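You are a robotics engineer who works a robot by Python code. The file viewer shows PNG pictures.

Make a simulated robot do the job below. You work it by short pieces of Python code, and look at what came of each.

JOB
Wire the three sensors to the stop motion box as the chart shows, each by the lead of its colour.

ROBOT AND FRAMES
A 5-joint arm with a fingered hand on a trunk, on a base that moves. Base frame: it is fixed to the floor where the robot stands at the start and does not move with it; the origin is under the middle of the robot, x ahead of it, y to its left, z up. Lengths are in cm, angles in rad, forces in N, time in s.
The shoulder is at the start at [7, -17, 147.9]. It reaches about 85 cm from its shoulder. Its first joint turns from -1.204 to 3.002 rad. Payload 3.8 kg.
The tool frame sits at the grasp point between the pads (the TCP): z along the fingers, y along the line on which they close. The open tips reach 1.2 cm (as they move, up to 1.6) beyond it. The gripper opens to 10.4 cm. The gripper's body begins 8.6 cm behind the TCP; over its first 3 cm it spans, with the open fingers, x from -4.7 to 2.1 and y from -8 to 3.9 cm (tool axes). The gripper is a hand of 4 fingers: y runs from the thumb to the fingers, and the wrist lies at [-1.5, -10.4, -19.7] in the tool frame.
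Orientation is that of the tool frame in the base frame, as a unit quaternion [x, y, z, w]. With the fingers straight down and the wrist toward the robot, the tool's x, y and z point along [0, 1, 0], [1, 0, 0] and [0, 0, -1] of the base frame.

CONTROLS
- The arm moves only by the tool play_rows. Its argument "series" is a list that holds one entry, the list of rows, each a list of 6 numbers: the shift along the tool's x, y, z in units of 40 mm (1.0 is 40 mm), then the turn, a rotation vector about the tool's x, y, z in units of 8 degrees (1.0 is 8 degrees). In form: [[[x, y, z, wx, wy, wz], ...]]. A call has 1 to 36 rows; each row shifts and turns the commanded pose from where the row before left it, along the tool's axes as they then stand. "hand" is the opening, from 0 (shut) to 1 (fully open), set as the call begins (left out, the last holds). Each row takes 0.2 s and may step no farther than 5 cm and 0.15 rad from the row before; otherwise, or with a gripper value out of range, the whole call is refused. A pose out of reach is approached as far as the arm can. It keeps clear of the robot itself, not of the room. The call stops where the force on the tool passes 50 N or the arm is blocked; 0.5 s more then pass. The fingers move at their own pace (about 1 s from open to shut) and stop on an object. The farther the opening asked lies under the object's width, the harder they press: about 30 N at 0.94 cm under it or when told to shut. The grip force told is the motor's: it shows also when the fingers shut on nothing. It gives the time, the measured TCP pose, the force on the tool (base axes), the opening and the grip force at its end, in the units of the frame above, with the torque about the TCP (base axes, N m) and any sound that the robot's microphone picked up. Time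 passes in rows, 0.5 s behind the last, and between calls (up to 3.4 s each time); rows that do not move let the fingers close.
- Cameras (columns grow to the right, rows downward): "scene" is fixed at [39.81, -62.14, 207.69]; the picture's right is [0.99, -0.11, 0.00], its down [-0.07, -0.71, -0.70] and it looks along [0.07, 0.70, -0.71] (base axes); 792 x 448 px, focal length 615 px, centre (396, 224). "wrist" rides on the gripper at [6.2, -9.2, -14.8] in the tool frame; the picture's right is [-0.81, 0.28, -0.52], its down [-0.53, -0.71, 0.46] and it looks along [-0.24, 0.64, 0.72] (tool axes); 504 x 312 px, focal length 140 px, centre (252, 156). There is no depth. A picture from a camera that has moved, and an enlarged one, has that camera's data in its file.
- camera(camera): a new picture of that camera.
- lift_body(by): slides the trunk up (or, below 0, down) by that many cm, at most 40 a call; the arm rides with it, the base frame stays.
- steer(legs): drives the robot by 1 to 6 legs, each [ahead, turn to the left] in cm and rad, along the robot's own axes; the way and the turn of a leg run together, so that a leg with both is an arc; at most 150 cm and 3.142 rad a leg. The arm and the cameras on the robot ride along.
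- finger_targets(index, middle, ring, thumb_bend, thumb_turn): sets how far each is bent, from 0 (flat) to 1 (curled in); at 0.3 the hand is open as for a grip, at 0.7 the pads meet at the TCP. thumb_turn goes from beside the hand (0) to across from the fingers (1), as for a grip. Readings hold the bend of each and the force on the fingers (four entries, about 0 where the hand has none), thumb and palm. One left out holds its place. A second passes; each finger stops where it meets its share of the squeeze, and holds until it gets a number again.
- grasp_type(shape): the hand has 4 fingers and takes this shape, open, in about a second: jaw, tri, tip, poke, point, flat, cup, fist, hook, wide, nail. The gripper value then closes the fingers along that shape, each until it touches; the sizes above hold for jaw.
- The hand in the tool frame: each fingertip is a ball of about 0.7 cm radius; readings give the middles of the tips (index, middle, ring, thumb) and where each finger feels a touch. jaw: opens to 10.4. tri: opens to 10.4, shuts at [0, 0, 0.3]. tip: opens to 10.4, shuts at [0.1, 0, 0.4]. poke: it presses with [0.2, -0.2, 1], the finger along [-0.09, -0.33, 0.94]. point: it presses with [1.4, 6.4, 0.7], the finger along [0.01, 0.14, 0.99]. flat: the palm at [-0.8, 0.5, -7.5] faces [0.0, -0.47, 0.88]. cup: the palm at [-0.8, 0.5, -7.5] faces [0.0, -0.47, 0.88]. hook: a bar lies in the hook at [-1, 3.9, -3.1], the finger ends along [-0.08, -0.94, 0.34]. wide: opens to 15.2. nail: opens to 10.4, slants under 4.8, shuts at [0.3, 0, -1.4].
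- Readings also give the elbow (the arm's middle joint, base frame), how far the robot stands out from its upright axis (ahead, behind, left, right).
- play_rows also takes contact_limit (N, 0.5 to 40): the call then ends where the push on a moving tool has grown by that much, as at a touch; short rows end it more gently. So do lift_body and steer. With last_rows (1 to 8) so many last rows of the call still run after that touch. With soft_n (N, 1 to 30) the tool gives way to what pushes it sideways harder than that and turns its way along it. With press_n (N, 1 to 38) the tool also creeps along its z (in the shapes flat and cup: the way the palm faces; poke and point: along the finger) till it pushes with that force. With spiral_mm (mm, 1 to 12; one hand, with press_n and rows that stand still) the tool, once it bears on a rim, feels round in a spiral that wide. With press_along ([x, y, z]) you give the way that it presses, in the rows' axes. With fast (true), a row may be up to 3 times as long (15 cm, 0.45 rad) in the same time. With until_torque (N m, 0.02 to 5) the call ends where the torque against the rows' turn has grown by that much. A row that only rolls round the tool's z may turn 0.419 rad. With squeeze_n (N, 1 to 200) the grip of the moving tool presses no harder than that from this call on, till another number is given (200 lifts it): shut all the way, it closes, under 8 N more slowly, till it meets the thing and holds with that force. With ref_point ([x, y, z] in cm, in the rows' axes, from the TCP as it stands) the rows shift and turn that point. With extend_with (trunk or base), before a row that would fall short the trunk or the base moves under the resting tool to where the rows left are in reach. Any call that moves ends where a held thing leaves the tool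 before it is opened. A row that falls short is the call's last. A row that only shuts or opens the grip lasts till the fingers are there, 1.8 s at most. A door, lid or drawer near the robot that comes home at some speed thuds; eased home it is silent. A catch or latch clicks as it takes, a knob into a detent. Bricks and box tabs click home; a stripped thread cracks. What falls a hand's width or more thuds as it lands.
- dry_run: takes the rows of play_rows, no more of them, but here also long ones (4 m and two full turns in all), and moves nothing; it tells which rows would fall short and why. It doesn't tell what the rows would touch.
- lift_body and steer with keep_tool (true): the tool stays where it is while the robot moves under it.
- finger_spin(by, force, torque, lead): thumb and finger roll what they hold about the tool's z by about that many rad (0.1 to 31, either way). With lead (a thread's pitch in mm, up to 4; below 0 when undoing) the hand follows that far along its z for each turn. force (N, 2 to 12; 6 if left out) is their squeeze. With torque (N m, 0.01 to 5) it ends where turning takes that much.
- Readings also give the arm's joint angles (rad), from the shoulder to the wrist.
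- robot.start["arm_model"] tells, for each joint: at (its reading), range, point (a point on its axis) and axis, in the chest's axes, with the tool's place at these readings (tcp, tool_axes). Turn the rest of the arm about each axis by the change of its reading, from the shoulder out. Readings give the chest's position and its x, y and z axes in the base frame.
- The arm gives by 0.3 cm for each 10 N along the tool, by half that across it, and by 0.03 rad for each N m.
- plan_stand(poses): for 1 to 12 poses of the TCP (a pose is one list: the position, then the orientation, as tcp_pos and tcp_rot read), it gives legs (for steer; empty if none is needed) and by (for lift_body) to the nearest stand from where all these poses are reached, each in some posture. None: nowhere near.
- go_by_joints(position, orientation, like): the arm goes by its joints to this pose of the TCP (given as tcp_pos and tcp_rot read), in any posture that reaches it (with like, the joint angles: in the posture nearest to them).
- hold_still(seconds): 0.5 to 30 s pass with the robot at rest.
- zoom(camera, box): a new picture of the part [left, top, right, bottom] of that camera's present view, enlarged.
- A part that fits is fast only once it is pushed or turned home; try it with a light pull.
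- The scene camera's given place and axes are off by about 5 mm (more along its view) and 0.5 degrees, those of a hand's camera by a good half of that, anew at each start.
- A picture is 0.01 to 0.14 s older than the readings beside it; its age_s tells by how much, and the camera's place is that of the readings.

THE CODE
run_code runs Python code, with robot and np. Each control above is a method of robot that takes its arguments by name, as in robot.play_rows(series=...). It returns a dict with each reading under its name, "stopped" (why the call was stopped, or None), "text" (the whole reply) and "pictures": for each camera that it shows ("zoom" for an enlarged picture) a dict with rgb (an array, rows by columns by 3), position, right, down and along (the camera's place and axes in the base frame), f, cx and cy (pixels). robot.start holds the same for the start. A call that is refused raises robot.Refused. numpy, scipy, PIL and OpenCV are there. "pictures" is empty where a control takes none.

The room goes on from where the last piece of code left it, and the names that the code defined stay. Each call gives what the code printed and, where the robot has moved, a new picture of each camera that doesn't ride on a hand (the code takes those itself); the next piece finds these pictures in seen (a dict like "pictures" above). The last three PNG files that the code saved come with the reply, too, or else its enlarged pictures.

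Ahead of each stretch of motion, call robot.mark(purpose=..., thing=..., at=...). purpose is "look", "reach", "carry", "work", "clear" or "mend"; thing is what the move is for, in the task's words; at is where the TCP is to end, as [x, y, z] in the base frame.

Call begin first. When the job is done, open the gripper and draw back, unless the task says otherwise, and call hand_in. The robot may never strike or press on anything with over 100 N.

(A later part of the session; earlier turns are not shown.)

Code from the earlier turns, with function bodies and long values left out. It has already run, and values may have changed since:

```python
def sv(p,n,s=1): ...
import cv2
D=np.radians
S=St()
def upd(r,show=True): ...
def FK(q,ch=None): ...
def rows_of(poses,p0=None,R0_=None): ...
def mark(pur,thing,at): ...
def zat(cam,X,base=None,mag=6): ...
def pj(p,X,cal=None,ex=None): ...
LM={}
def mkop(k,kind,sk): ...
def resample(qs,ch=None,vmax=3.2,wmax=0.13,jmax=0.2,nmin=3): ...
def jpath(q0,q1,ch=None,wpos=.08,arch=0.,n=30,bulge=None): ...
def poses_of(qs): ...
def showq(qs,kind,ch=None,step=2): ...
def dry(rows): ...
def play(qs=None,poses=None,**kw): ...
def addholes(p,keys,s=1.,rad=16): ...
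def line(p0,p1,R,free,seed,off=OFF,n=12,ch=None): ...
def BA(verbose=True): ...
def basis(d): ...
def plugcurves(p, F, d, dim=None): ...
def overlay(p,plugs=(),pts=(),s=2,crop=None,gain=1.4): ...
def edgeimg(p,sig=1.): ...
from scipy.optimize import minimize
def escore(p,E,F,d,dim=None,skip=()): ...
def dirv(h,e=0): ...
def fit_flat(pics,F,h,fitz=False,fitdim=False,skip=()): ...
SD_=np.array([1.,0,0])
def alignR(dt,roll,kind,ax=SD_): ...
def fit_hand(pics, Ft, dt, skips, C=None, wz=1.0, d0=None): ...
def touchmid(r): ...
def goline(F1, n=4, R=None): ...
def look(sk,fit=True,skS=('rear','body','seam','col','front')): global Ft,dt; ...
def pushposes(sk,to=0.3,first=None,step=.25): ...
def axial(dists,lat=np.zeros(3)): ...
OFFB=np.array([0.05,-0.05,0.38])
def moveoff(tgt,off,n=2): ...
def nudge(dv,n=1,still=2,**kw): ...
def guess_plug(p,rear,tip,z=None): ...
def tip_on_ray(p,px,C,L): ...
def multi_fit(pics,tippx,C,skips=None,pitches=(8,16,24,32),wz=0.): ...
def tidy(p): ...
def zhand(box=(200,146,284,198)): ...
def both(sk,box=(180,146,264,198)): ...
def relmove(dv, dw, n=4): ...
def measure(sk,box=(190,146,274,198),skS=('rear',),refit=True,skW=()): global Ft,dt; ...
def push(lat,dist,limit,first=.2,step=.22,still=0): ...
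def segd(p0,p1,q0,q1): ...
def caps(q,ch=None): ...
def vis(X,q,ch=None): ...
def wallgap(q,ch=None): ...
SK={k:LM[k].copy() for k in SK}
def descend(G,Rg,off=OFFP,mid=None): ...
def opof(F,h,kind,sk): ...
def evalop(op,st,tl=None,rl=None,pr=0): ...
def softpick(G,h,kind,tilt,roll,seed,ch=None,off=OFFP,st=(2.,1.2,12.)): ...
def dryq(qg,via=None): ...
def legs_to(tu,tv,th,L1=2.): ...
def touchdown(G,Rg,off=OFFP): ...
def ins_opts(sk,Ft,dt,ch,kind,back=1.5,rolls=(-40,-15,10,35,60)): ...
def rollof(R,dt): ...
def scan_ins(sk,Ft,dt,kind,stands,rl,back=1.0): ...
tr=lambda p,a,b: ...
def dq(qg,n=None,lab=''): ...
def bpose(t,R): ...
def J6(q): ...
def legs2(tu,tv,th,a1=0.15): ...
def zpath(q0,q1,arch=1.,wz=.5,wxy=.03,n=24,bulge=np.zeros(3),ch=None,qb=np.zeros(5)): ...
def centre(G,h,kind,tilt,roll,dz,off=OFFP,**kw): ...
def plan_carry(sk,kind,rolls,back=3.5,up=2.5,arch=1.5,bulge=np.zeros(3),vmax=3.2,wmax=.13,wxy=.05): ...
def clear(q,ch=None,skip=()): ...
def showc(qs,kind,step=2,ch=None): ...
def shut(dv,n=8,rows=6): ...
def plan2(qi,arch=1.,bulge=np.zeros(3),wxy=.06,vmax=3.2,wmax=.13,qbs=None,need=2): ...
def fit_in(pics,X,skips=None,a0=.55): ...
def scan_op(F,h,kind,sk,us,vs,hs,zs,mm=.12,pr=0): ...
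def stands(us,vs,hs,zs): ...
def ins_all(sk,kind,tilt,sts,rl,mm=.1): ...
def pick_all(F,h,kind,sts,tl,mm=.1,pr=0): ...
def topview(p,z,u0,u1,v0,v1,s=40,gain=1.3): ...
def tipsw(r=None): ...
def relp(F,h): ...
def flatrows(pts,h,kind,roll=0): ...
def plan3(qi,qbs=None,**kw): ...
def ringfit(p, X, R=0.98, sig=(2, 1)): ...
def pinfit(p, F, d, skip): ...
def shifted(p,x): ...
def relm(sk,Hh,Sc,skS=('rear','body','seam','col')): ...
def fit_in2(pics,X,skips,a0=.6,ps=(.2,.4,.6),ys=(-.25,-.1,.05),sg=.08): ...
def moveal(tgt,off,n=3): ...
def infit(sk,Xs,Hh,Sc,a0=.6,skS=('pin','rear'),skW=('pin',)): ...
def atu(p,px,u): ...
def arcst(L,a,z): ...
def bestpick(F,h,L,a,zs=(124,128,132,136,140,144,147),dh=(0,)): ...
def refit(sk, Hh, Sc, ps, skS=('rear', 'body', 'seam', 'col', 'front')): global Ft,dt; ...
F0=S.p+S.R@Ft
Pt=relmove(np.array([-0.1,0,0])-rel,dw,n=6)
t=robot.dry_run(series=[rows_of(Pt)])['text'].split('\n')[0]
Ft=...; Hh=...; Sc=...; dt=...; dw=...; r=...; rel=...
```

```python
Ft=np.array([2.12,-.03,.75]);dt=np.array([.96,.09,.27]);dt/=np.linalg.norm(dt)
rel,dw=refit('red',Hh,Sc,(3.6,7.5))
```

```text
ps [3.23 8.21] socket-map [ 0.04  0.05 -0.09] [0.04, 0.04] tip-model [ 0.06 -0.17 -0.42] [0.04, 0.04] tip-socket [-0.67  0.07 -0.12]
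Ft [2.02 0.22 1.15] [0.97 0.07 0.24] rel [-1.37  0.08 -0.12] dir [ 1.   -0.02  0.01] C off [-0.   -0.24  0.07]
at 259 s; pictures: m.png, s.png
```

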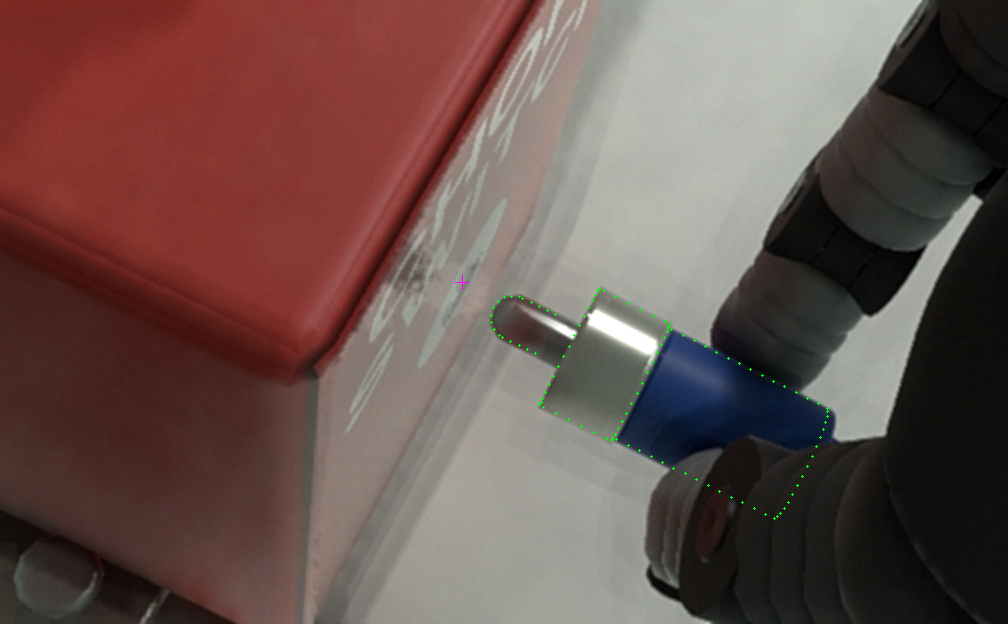

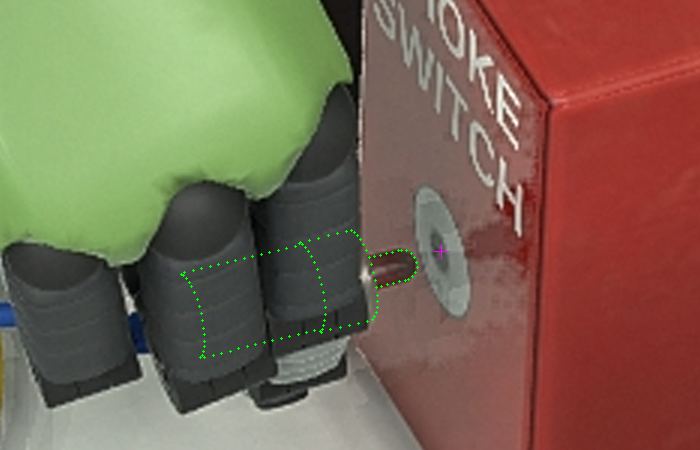

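```python
P=[]
for s in (.15,.42,.68,.94,1.2): P+=axial([s],lat=np.array([0,-.07,.11]))
r=play(poses=P,contact_limit=4)
print(r['fingertips'][0],r['fingertips'][3],r.get('touch'))
Hh,Sc=both('red',(190,146,274,198))
F_,d_=fit_hand([Hh],Ft,dt,[('pin',)],None,wz=1);print(F_,d_)
Fw=Hh['tp']+Hh['tR']@F_;dw=Hh['tR']@d_;print(Fw-LM['red'],dw)
sv(overlay(Hh,[(Fw,dw)],s=2),'m1.png');sv(overlay(Sc,[],s=3,crop=(Fw,700,500)),'m2.png')
```

```text
t 260.4 stop: stopped in row 5: the force on the tool changed by as much as was asked; the commanded pose now lies on the row's line, as far along as the tool got | p [72.8  43.16 91.31] q [ 0.79  0.73  0.47 -1.56  2.4 ] chest [  0.34  12.94 133.85] 78.8 | F [-2.91 -1.31 -0.3 ] gap 1.07 grip 8.3 [6.4, 0.0, 0.0, 0.1, 5.4, 0.0]
    ['touch: [[0.05, 0.73, 0.42], -, -, [-0.11, -0.64, 0.32]]', "joints allow a turn about the tool's z of: [0.0, -1.222]", "stopped in row 5: the force on the tool changed by as much as was asked; the commanded pose now lies on the row's line, as far along as the tool got"]
   err [-0.39 -0.15 -0.22] [-0.84 -0.23 -0.15]
[0.07, 1.2, 0.41] [0.0, -1.13, 0.28] [[0.05, 0.73, 0.42], None, None, [-0.11, -0.64, 0.32]]
[ 2.03 -0.08  0.51] [0.98 0.06 0.18]
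[-0.75  0.12  0.39] [ 1.   -0.03  0.07]
at 260 s; pictures: scene, m1.png, m2.png
```

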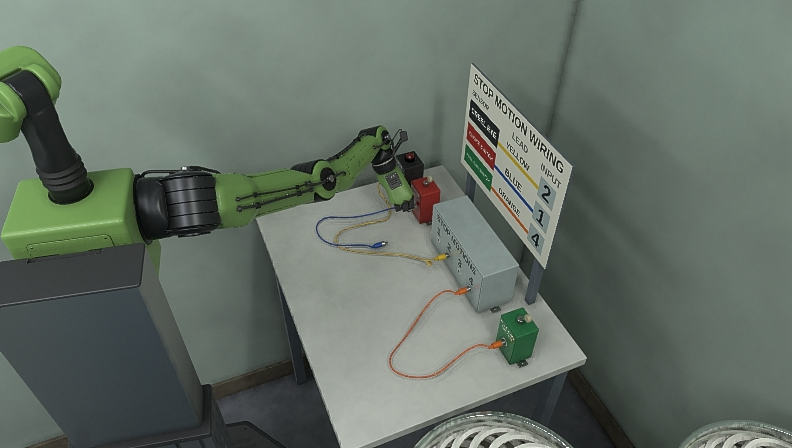

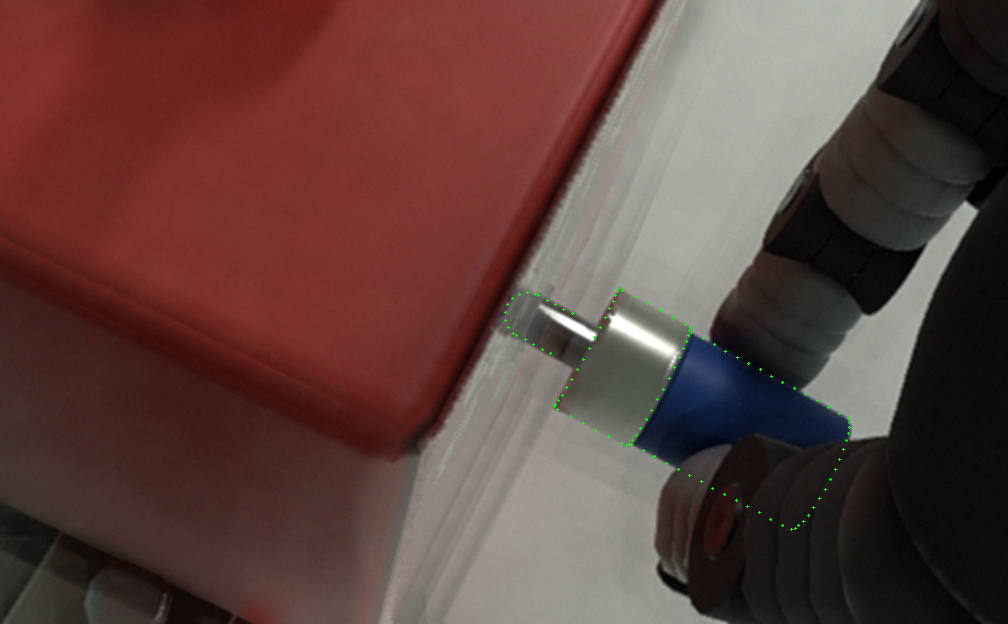

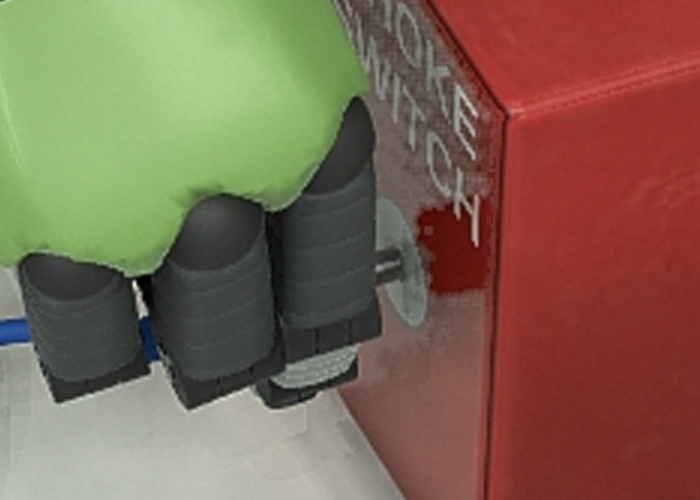

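```python
Xs=LM['red']+np.array([0,.03,-.08])
dt=np.array([np.cos(D(20)),0,np.sin(D(20))])
P=[(S.p,S.R)]*2+moveal(Xs+np.array([-4.08,.12,-.3]),OFFB,3)
t=robot.dry_run(series=[rows_of(P)])['text'].split('\n')[0];print(t)
r=play(poses=P,hand=0.25)
print([t-Xs for t in tipsw()],r.get('touch'))
Hh,Sc=both('red',(190,146,274,198));Fw,dw=infit('red',Xs,Hh,Sc)
B=Fw-3.42*dw;print('boot',B-Xs,'tips mid',sum(tipsw())/2-Xs,'boot in tool',S.R.T@(B-S.p))
```

```text
[ 0.67  0.7   0.67 -1.66  2.56] 0.00026984218349111744 (('thumb', 'red'), 3.7) 10.523146616916039
every row is in reach
t 262.6 stop: None | p [71.38 43.22 91.08] q [ 0.66  0.7   0.68 -1.67  2.56] chest [  0.39  12.94 133.85] 78.8 | F [0.06 0.19 0.3 ] gap 2.61 grip 0.1 [0.1, 0.0, 0.1, 0.0, 0.0, 0.1]
    ["joints allow a turn about the tool's z of: [0.0, 0.0]"]
   err [ 0.04 -0.06  0.11] [-0.11  0.04  0.  ]
[array([-4.08, -2.  , -0.54]), array([-4.13,  2.03,  0.29])] None
ring [ 2.74 -1.74  1.04] [ 1.24 -0.76  1.04]
-676.8 [-0.73  0.04 -0.17] [ 0.98 -0.05  0.17] [ 0.74 -0.17  0.51  0.   -0.04]
-676.8 [-0.73  0.04 -0.17] [ 0.98 -0.05  0.17] [ 0.74 -0.17  0.5   0.   -0.04]
-676.8 [-0.73  0.04 -0.17] [ 0.98 -0.05  0.17] [ 0.74 -0.16  0.51  0.   -0.04]
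-676.8 [-0.73  0.04 -0.16] [ 0.98 -0.05  0.17] [ 0.74 -0.16  0.51  0.   -0.04]
boot [-4.1   0.23 -0.73] tips mid [-4.1   0.01 -0.13] boot in tool [-0.2  -0.12  0.89]
at 264 s; pictures: scene, m1.png, m2.png
```

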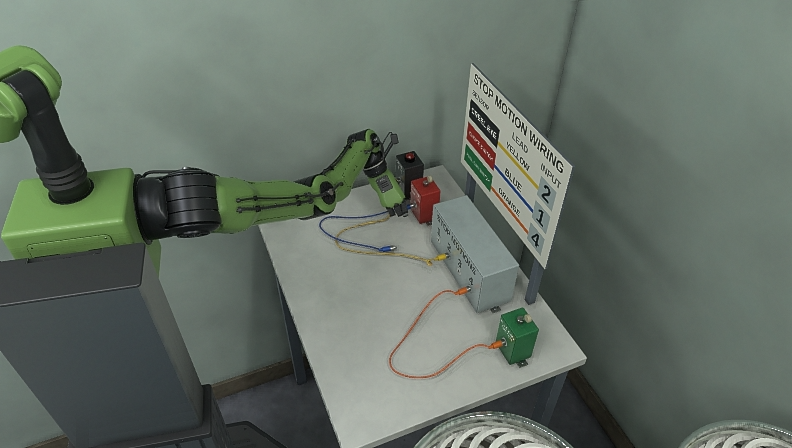

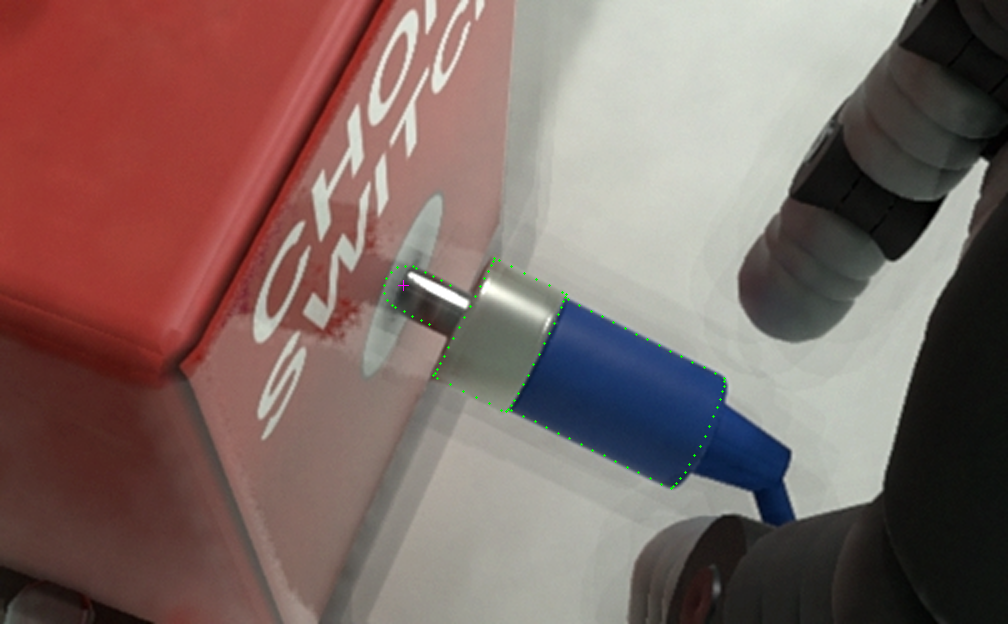

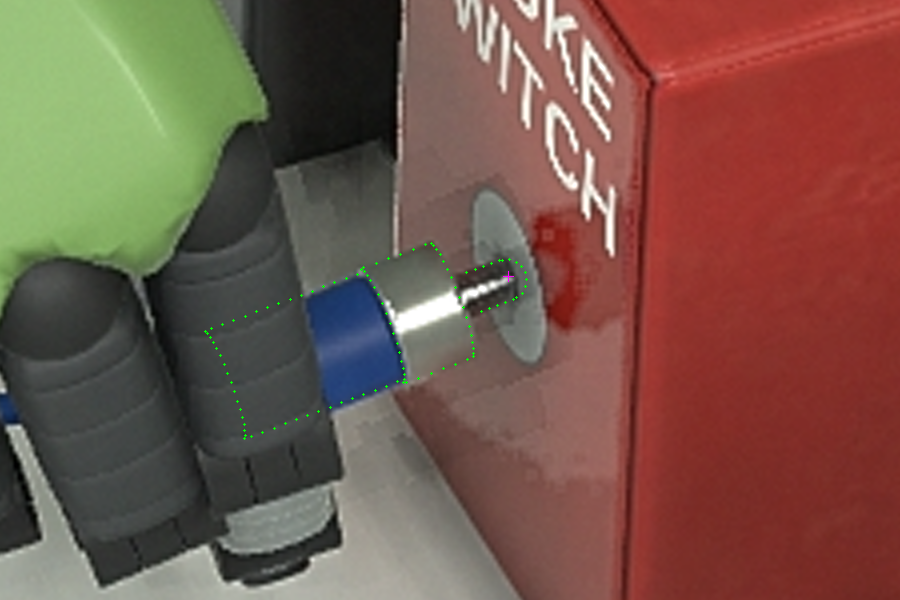

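```python
tg=Xs+np.array([-4.1,.27,-.82])
dv=tg-sum(tipsw())/2
r=play(poses=moveoff(S.p+S.R@OFFB+dv,OFFB,1))
dv=tg-sum(tipsw())/2;print('left',dv)
r=shut(dv,12,4)
print([t-Xs for t in tipsw()])
Hh,Sc=both('red',(190,146,274,198));Fw,dw=infit('red',Xs,Hh,Sc)
B=Fw-3.42*dw;print('boot',B-Xs)
```

```text
t 268.2 stop: None | p [71.5  43.63 90.35] q [ 0.67  0.7   0.65 -1.63  2.57] chest [  0.4   12.96 133.85] 78.8 | F [ 1.07  0.09 -0.3 ] gap 2.61 grip 0.1 [0.0, 0.0, 0.0, 0.0, 0.1, 0.0]
    ["joints allow a turn about the tool's z of: [0.175, 0.0]"]
   err [ 0.11  0.16 -0.03] [0.33 0.28 0.01]
left [-0.11 -0.16  0.03]
t 269.7 stop: None | p [71.3  43.48 90.26] q [ 0.65  0.69  0.69 -1.64  2.6 ] chest [  0.38  12.94 133.85] 78.8 | F [-2.66 -1.17  0.2 ] gap 0.02 grip 10.6 [7.0, 0.0, 0.0, 0.0, 3.0, 0.0]
    ['mean force: [-0.66, -0.06, 0.29]', 'touch: [[0.38, 0.47, 0.51], -, -, [0.08, -0.39, 0.26]]', "joints allow a turn about the tool's z of: [0.0, 0.0]"]
   err [-0.09  0.02 -0.12] [-0.02 -0.23  0.26]
[0.06, 0.86, 0.47] [0.09, -1.0, 0.28] [[0.38, 0.47, 0.51], None, None, [0.08, -0.39, 0.26]]
[array([-4.08, -0.55, -1.27]), array([-4.11,  1.24, -0.71])]
ring [ 5.06 -3.44  1.04] [ 1.27 -0.71  1.04]
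-667.2 [-0.73  0.07 -0.18] [ 0.98 -0.04  0.22] [ 0.75 -0.13  0.67  0.04 -0.02]
-667.2 [-0.73  0.07 -0.19] [ 0.98 -0.04  0.22] [ 0.75 -0.13  0.67  0.04 -0.02]
-667.1 [-0.73  0.07 -0.18] [ 0.97 -0.04  0.22] [ 0.75 -0.13  0.68  0.04 -0.02]
-667.1 [-0.73  0.07 -0.18] [ 0.97 -0.04  0.22] [ 0.75 -0.13  0.67  0.04 -0.02]
boot [-4.06  0.21 -0.93]
at 270 s; pictures: scene, m1.png, m2.png
```

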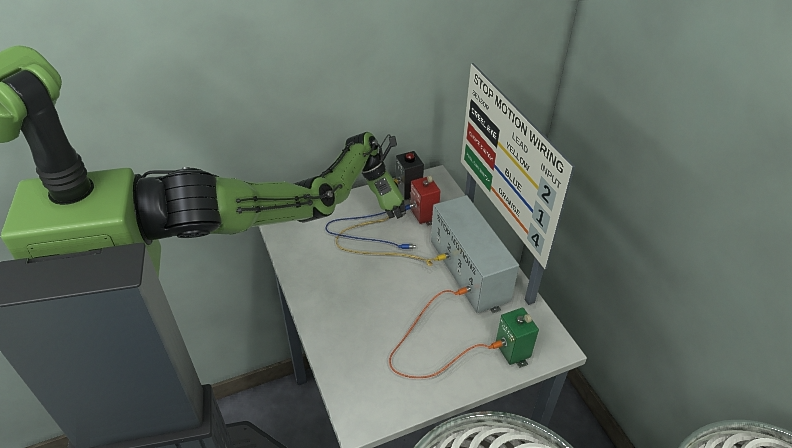

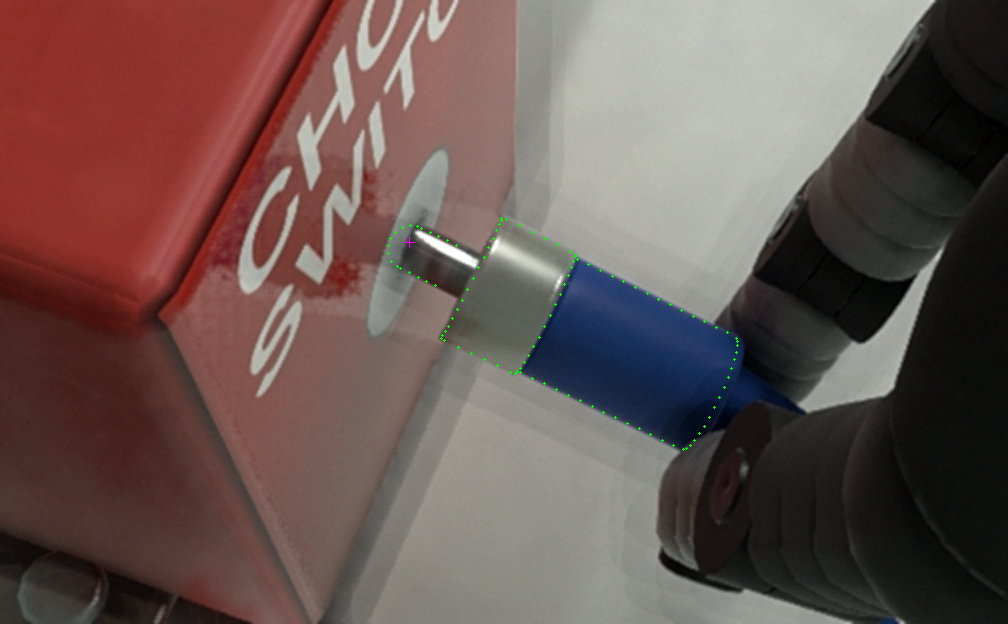

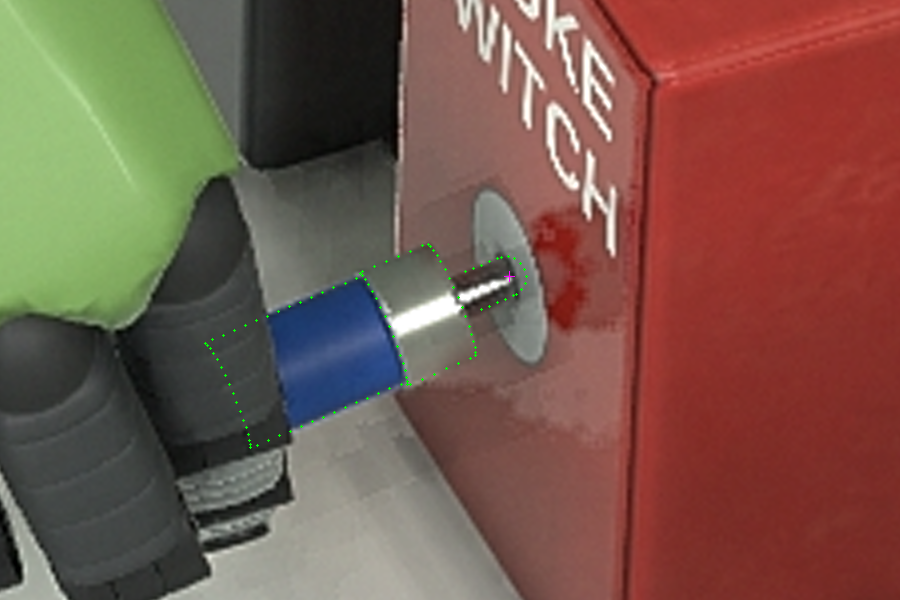

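```python
r=play(poses=moveoff(S.p+S.R@OFFB+np.array([.05,-.13,.87]),OFFB,2),contact_limit=6)
print([t-Xs for t in tipsw()],r.get('touch'))
mid=sum(tipsw())/2-Xs;print('mid',mid)
Ft=OFFB+3.42*dt
lat=np.array([0,.3-mid[1],0.0-mid[2]]);lat=np.clip(lat,-.3,.3);print(lat)
P=[]
for s,k in ((.2,.6),(.45,1),(.7,1),(.95,1),(1.2,1),(1.45,1),(1.7,1)): P+=axial([s],lat=lat*k)
r=play(poses=P,contact_limit=13,hand=0.0,squeeze_n=30)
print([t-Xs for t in tipsw()],r.get('touch'))
if 'snap' in r['text']:
    r=nudge([S.F[0]/14-.28,-.05,0],n=2,still=2)
Hh,Sc=both('red',(190,146,274,198))
sv(overlay(Hh,s=2),'m1.png');sv(overlay(Sc,s=2),'m2.png')
Sb=zat('scene',np.array([66,34,87]),mag=6);sv(overlay(Sb,s=2),'m3.png')
```

```text
t 270.4 stop: stopped in row 1: the force on the tool changed by as much as was asked; the commanded pose now lies on the row's line, as far along as the tool got | p [71.19 43.48 90.2 ] q [ 0.65  0.69  0.68 -1.64  2.59] chest [  0.33  12.91 133.86] 78.8 | F [-0.31 -0.32 -0.4 ] gap 0.02 grip 12.3 [13.2, 0.0, 0.0, 0.0, 9.0, 0.0]
    ['touch: [[0.44, 0.44, 0.34], -, -, [0.11, -0.32, 0.3]]', "joints allow a turn about the tool's z of: [0.0, 0.0]", "stopped in row 1: the force on the tool changed by as much as was asked; the commanded pose now lies on the row's line, as far along as the tool got"]
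   err [-0.15  0.13 -0.93] [ 0.48 -0.28 -0.  ]
[array([-4.06, -0.45, -1.3 ]), array([-4.31,  1.01, -0.87])] [[0.44, 0.44, 0.34], None, None, [0.11, -0.32, 0.3]]
mid [-4.18  0.28 -1.08]
[0.   0.02 0.3 ]
t 272.0 stop: stopped in row 5: the force on the tool changed by as much as was asked; the commanded pose now lies on the row's line, as far along as the tool got | p [71.57 43.51 90.27] q [ 0.67  0.69  0.65 -1.61  2.59] chest [  0.24  12.95 133.98] 78.8 | F [-4.1  -2.82  0.  ] gap 0.02 grip 30.2 [28.4, 0.0, 0.1, 0.0, 23.2, 0.0]
    ['touch: [[0.22, 0.65, 0.19], -, -, [-0.04, -0.11, 0.11]]', "joints allow a turn about the tool's z of: [0.0, 0.0]", "stopped in row 5: the force on the tool changed by as much as was asked; the commanded pose now lies on the row's line, as far along as the tool got"]
   err [-1.33  0.01 -0.23] [-1.43  0.02 -0.01]
[array([-3.75, -0.6 , -1.28]), array([-4.12,  0.73, -0.79])] [[0.22, 0.65, 0.19], None, None, [-0.04, -0.11, 0.11]]
at 273 s; pictures: scene, m1.png, m2.png, m3.png
```

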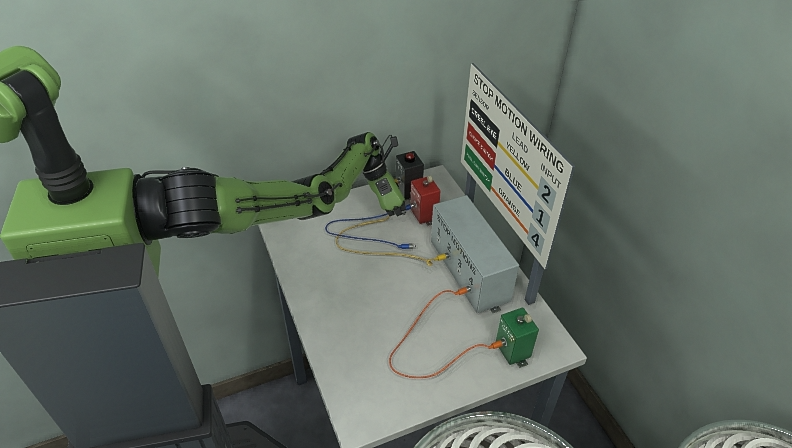

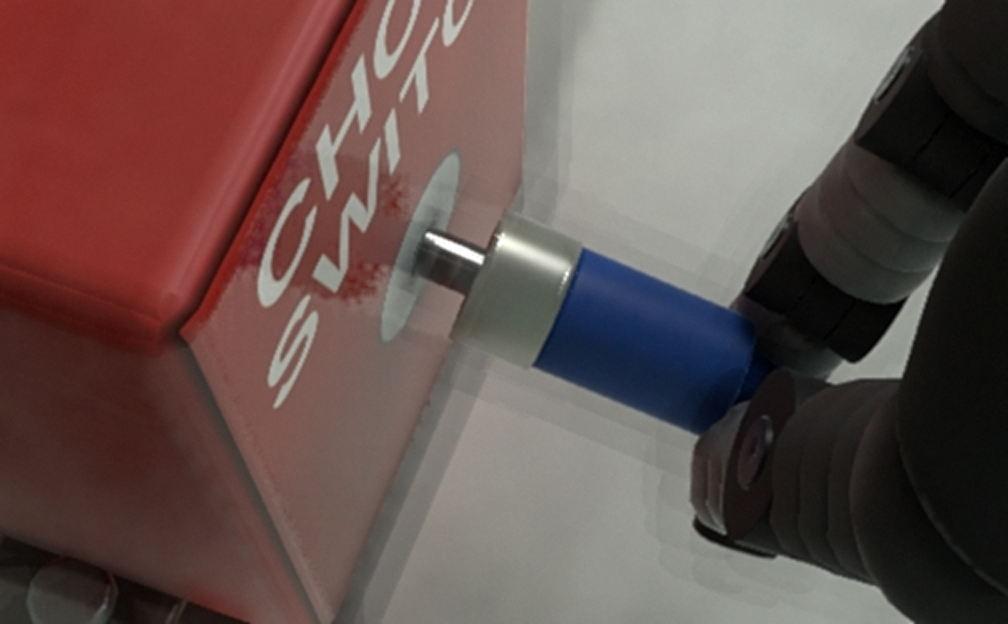

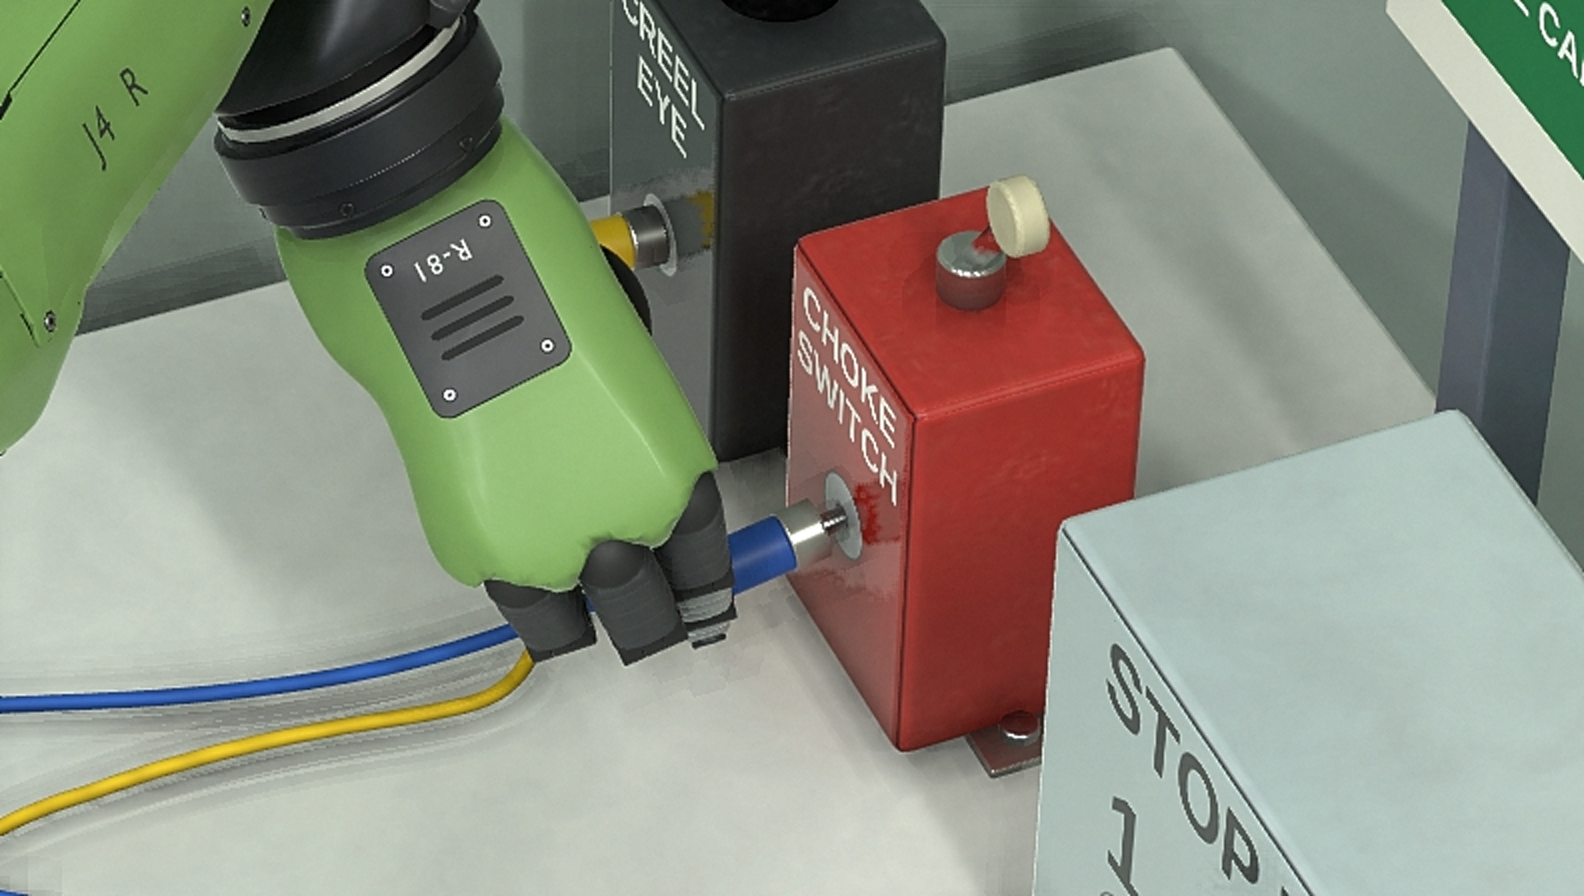

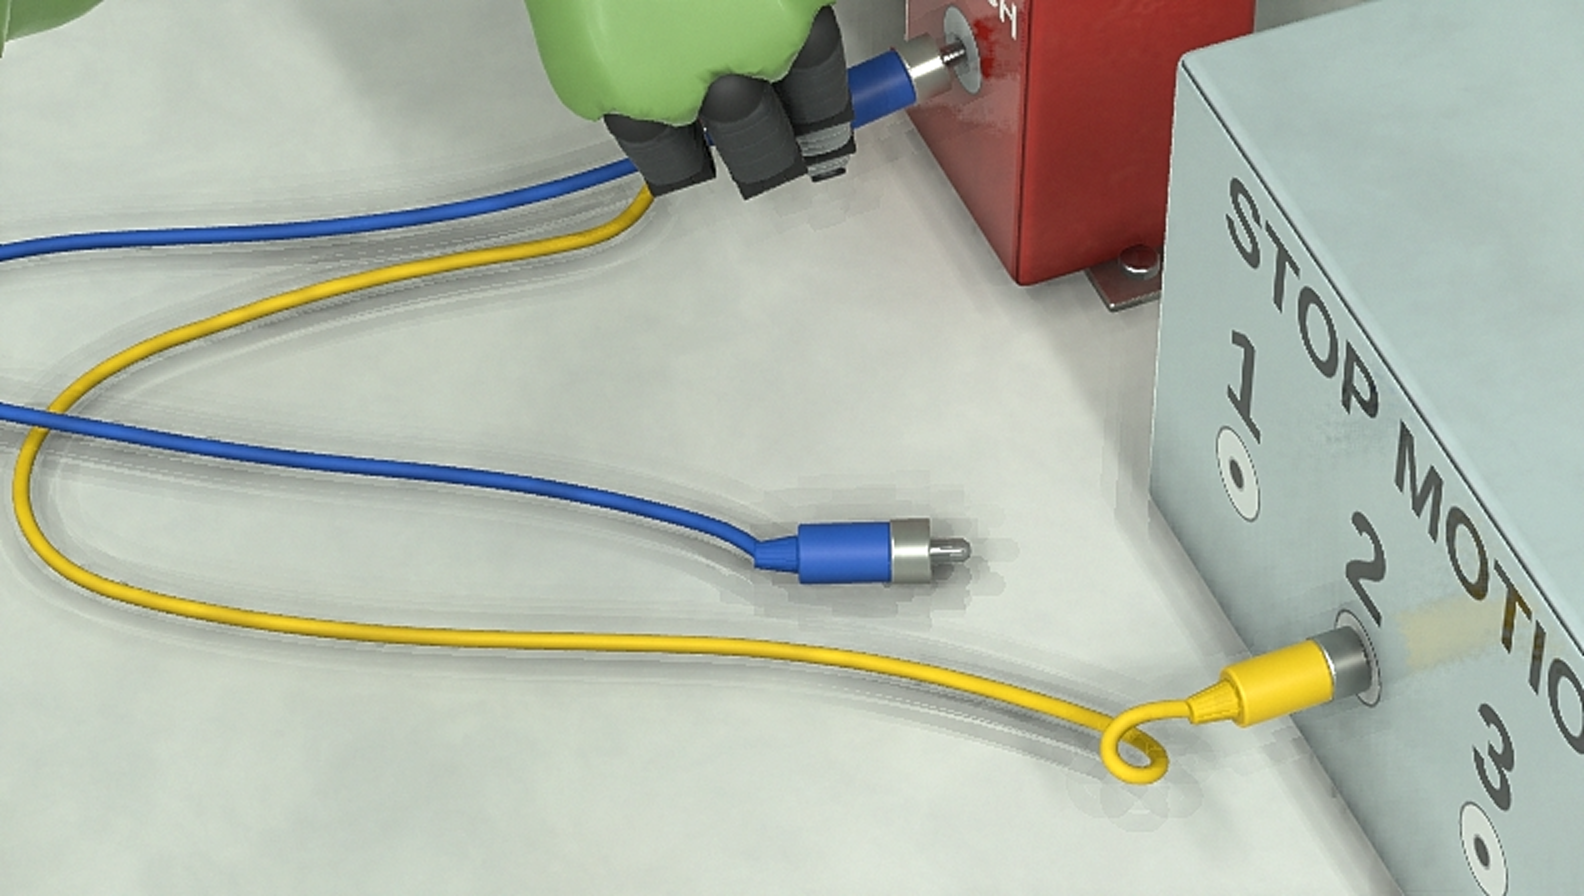

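```python
Fw,dw=infit('red',Xs,Hh,Sc);B=Fw-3.42*dw-Xs;print('boot',B)
dv=np.array([-.22,.02-B[1],-.04-B[2]]);print(dv)
r=play(poses=moveoff(S.p+S.R@OFFB+dv,OFFB,3),hand=0.0,squeeze_n=16)
print([t-Xs for t in tipsw()],r.get('touch'))
Hh,Sc=both('red',(190,146,274,198));Fw,dw=infit('red',Xs,Hh,Sc);B=Fw-3.42*dw-Xs;print('boot',B)
```

```text
ring [0.76 1.64 1.04] [ 1.31 -0.74  1.04]
-665.0 [-0.65  0.01 -0.14] [ 0.98 -0.    0.19] [ 0.66 -0.01  0.58  0.   -0.02]
-665.0 [-0.65  0.01 -0.14] [ 0.98 -0.    0.19] [ 0.66 -0.01  0.57  0.   -0.02]
-665.0 [-0.65  0.01 -0.14] [ 0.98 -0.    0.19] [ 0.66 -0.01  0.58  0.   -0.02]
-664.9 [-0.65  0.01 -0.14] [ 0.98 -0.    0.19] [ 0.66 -0.01  0.58  0.01 -0.01]
boot [-4.01  0.02 -0.79]
[-0.22  0.    0.75]
t 273.7 stop: None | p [71.3  43.42 90.76] q [ 0.66  0.7   0.69 -1.65  2.59] chest [  0.29  13.05 133.96] 78.8 | F [-4.51 -1.76 -1.9 ] gap 0.02 grip 16.3 [22.6, 0.0, 0.0, 0.1, 15.6, 0.0]
    ['touch: [[0.35, 0.37, 0.2], -, -, [0.0, -0.35, 0.12]]', "joints allow a turn about the tool's z of: [0.0, 0.0]"]
   err [-0.05 -0.09 -0.26] [ 0.03  0.02 -0.01]
[array([-4.03, -0.44, -0.66]), array([-4.29,  0.83, -0.38])] [[0.35, 0.37, 0.2], None, None, [0.0, -0.35, 0.12]]
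ring [-6.16 11.61  0.51] [ 1.33 -0.74  1.04]
-647.9 [-0.77 -0.    0.05] [ 1.    0.02 -0.05] [ 0.78  0.07 -0.15  0.02  0.01]
-647.9 [-0.77 -0.    0.05] [ 1.    0.02 -0.05] [ 0.77  0.07 -0.15  0.02  0.01]
-647.9 [-0.77 -0.    0.05] [ 1.    0.02 -0.05] [ 0.77  0.07 -0.15  0.02  0.01]
-553.6 [-0.69  0.13 -0.06] [ 1.   -0.03  0.03] [ 0.69 -0.09  0.09  0.11 -0.04]
boot [-4.19 -0.08  0.21]
at 274 s; pictures: scene, m1.png, m2.png
```

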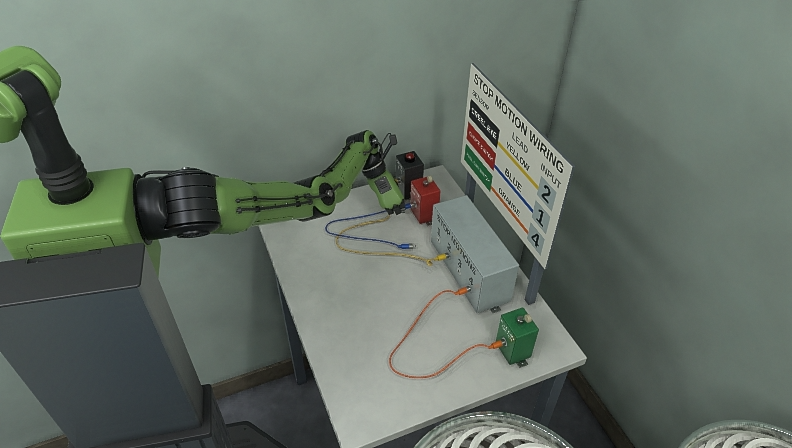

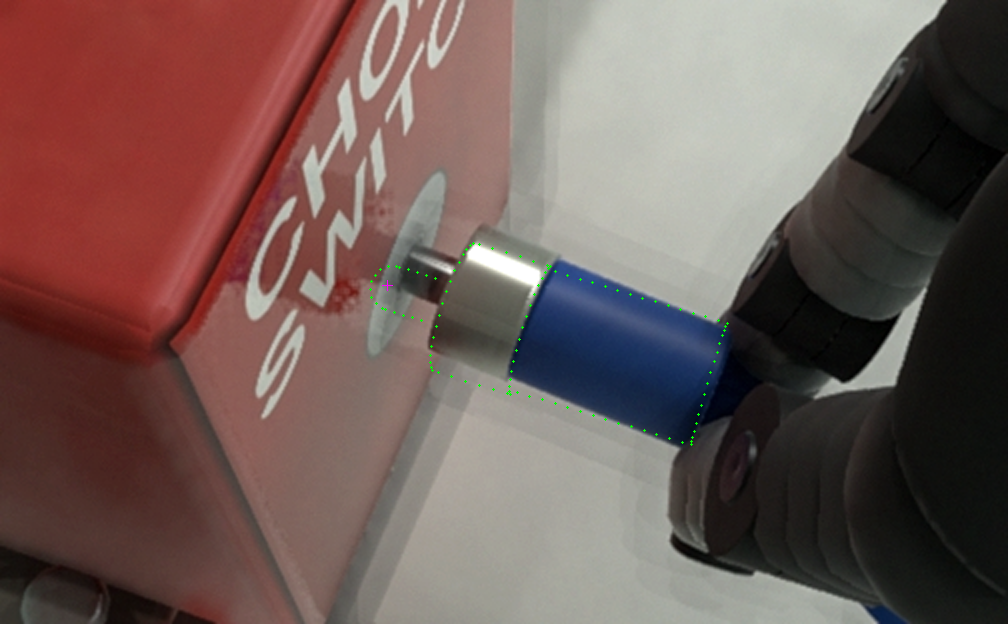

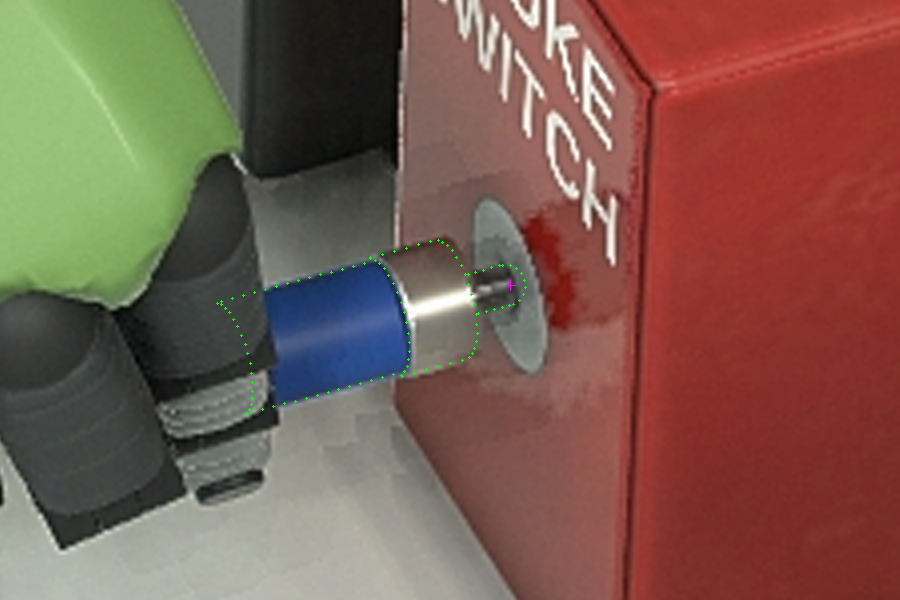

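```python
def ringfit(p,X,R=1.04,sig=(2,1)):
    a=np.linspace(0,2*np.pi,72,endpoint=False);x=np.zeros(2)
    g0=p['rgb'].astype('f4').mean(2)
    from scipy.ndimage import map_coordinates as mc
    c0=pj(p,X+np.stack([0*a,np.cos(a),np.sin(a)],1)*R);t=np.roll(c0,-1,0)-np.roll(c0,1,0);n=np.stack([t[:,1],-t[:,0]],1);n/=np.linalg.norm(n,axis=1)[:,None];n*=np.sign(np.sum(n*(c0-c0.mean(0))))
    for s in sig:
        g=cv2.GaussianBlur(g0,(0,0),s);gx=cv2.Sobel(g,cv2.CV_32F,1,0);gy=cv2.Sobel(g,cv2.CV_32F,0,1)
        def f(x):
            c=c0+x;v=mc(gx,[c[:,1]-.5,c[:,0]-.5],order=1)*n[:,0]+mc(gy,[c[:,1]-.5,c[:,0]-.5],order=1)*n[:,1]
            return -np.sum(np.sqrt(np.clip(-v,0,40)))
        if s==sig[0]: x=min((np.array([dx,dy],float) for dx in range(-8,9,2) for dy in range(-8,9,2)),key=f)
        x=minimize(f,x,method='Nelder-Mead',options=dict(initial_simplex=np.vstack([x,x+np.eye(2)]),xatol=.01,fatol=.05)).x
    return pj(p,X)+x,np.r_[x,R]
Fw,dw=infit('red',Xs,Hh,Sc);B=Fw-3.42*dw-Xs;print('boot',B)
```

```text
ring [3.47 0.75 1.04] [ 1.47 -0.66  1.04]
-723.7 [-0.62  0.05 -0.  ] [ 1.   -0.06  0.03] [ 0.62 -0.17  0.08  0.01  0.02]
-723.7 [-0.62  0.05 -0.  ] [ 1.   -0.06  0.03] [ 0.62 -0.17  0.08  0.01  0.01]
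-723.7 [-0.62  0.05 -0.  ] [ 1.   -0.06  0.03] [ 0.62 -0.17  0.08  0.01  0.02]
-723.7 [-0.62  0.05 -0.  ] [ 1.   -0.06  0.03] [ 0.62 -0.17  0.08  0.01  0.01]
boot [-4.03  0.24 -0.1 ]
at 274 s; pictures: m1.png, m2.png
```

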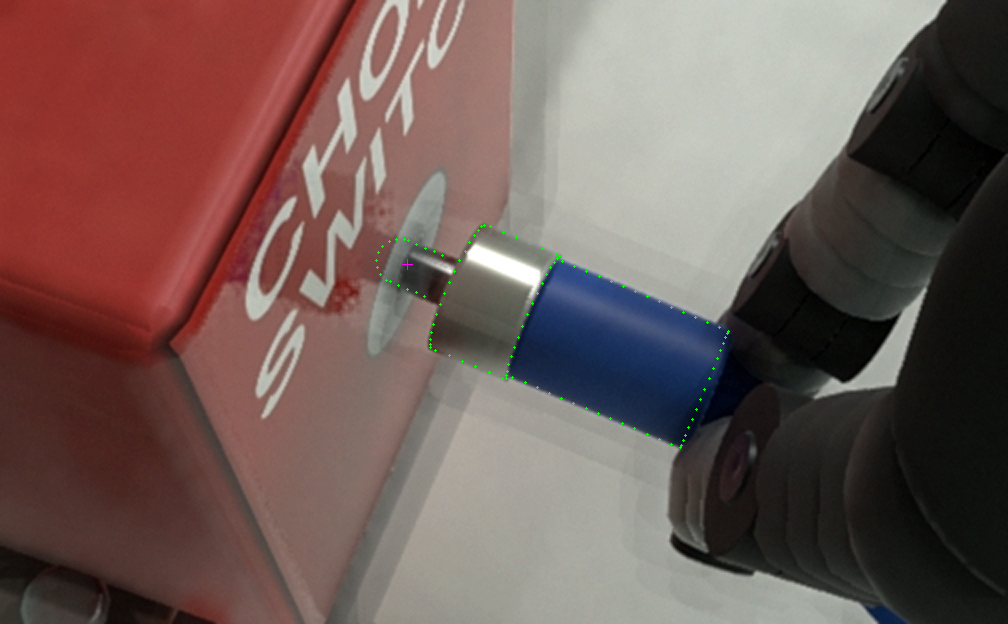

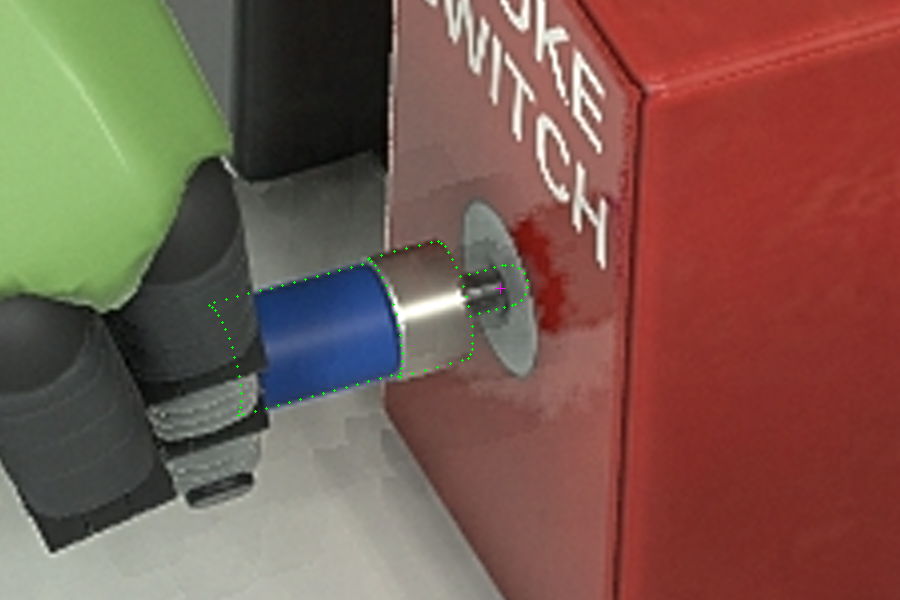

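```python
Ft=S.R.T@(Fw-S.p)
P=[]
for s,k in ((.2,.6),(.45,1),(.7,1),(.95,1),(1.2,1),(1.45,1),(1.7,1)): P+=axial([s],lat=np.array([0,0.0,.08])*k)
r=play(poses=P,contact_limit=13,hand=0.0,squeeze_n=30)
print([t-Xs for t in tipsw()],r.get('touch'))
if 'snap' in r['text']:
    r=nudge([S.F[0]/14-.28,0,0],n=2,still=2)
Hh,Sc=both('red',(190,146,274,198))
sv(overlay(Hh,s=2),'m1.png');sv(overlay(Sc,s=3,crop=(Xs,900,600)),'m2.png')
Sb=zat('scene',np.array([66,34,87]),mag=6);sv(overlay(Sb,s=2),'m3.png')
```

```text
t 275.9 stop: stopped in row 7: the force on the tool changed by as much as was asked; the commanded pose now lies on the row's line, as far along as the tool got | p [72.05 43.44 90.53] q [ 0.7   0.7   0.6  -1.6   2.57] chest [  0.24  13.05 133.96] 78.8 | F [-3.92 -1.52 -2.1 ] gap 0.02 grip 30.3 [28.0, 0.0, 0.0, 0.0, 19.2, 0.0]
    ['touch: [[0.32, 0.66, -0.42], -, -, [0.11, -0.04, -0.45]]', "joints allow a turn about the tool's z of: [0.175, 0.0]", 'heard: snap', "stopped in row 7: the force on the tool changed by as much as was asked; the commanded pose now lies on the row's line, as far along as the tool got"]
   err [-0.95  0.02 -0.31] [-1.11 -0.9   0.1 ]
[array([-3.3 , -0.33, -0.95]), array([-3.67,  0.44, -0.55])] [[0.32, 0.66, -0.42], None, None, [0.11, -0.04, -0.45]]
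t 276.9 stop: None | p [71.91 43.31 90.51] q [ 0.69  0.7   0.63 -1.62  2.58] chest [  0.39  13.11 133.85] 78.8 | F [ 4.44  0.84 -1.3 ] gap 0.02 grip 30.1 [26.3, 0.0, 0.1, 0.0, 18.9, 0.1]
    ['mean force: [3.77, 1.38, -2.99]', 'touch: [[0.26, 0.65, -0.47], -, -, [0.05, 0.01, -0.5]]', "joints allow a turn about the tool's z of: [0.0, 0.0]"]
   err [ 0.42 -0.14 -0.02] [0.09 0.39 0.09]
   MEAN F [ 4.01  0.22 -2.99]
   moment [ 0.01  0.08 -0.04] [0.19, 0.54, 0.44] [-0.18, -0.23, 0.13]
at 277 s; pictures: scene, m1.png, m2.png, m3.png
```

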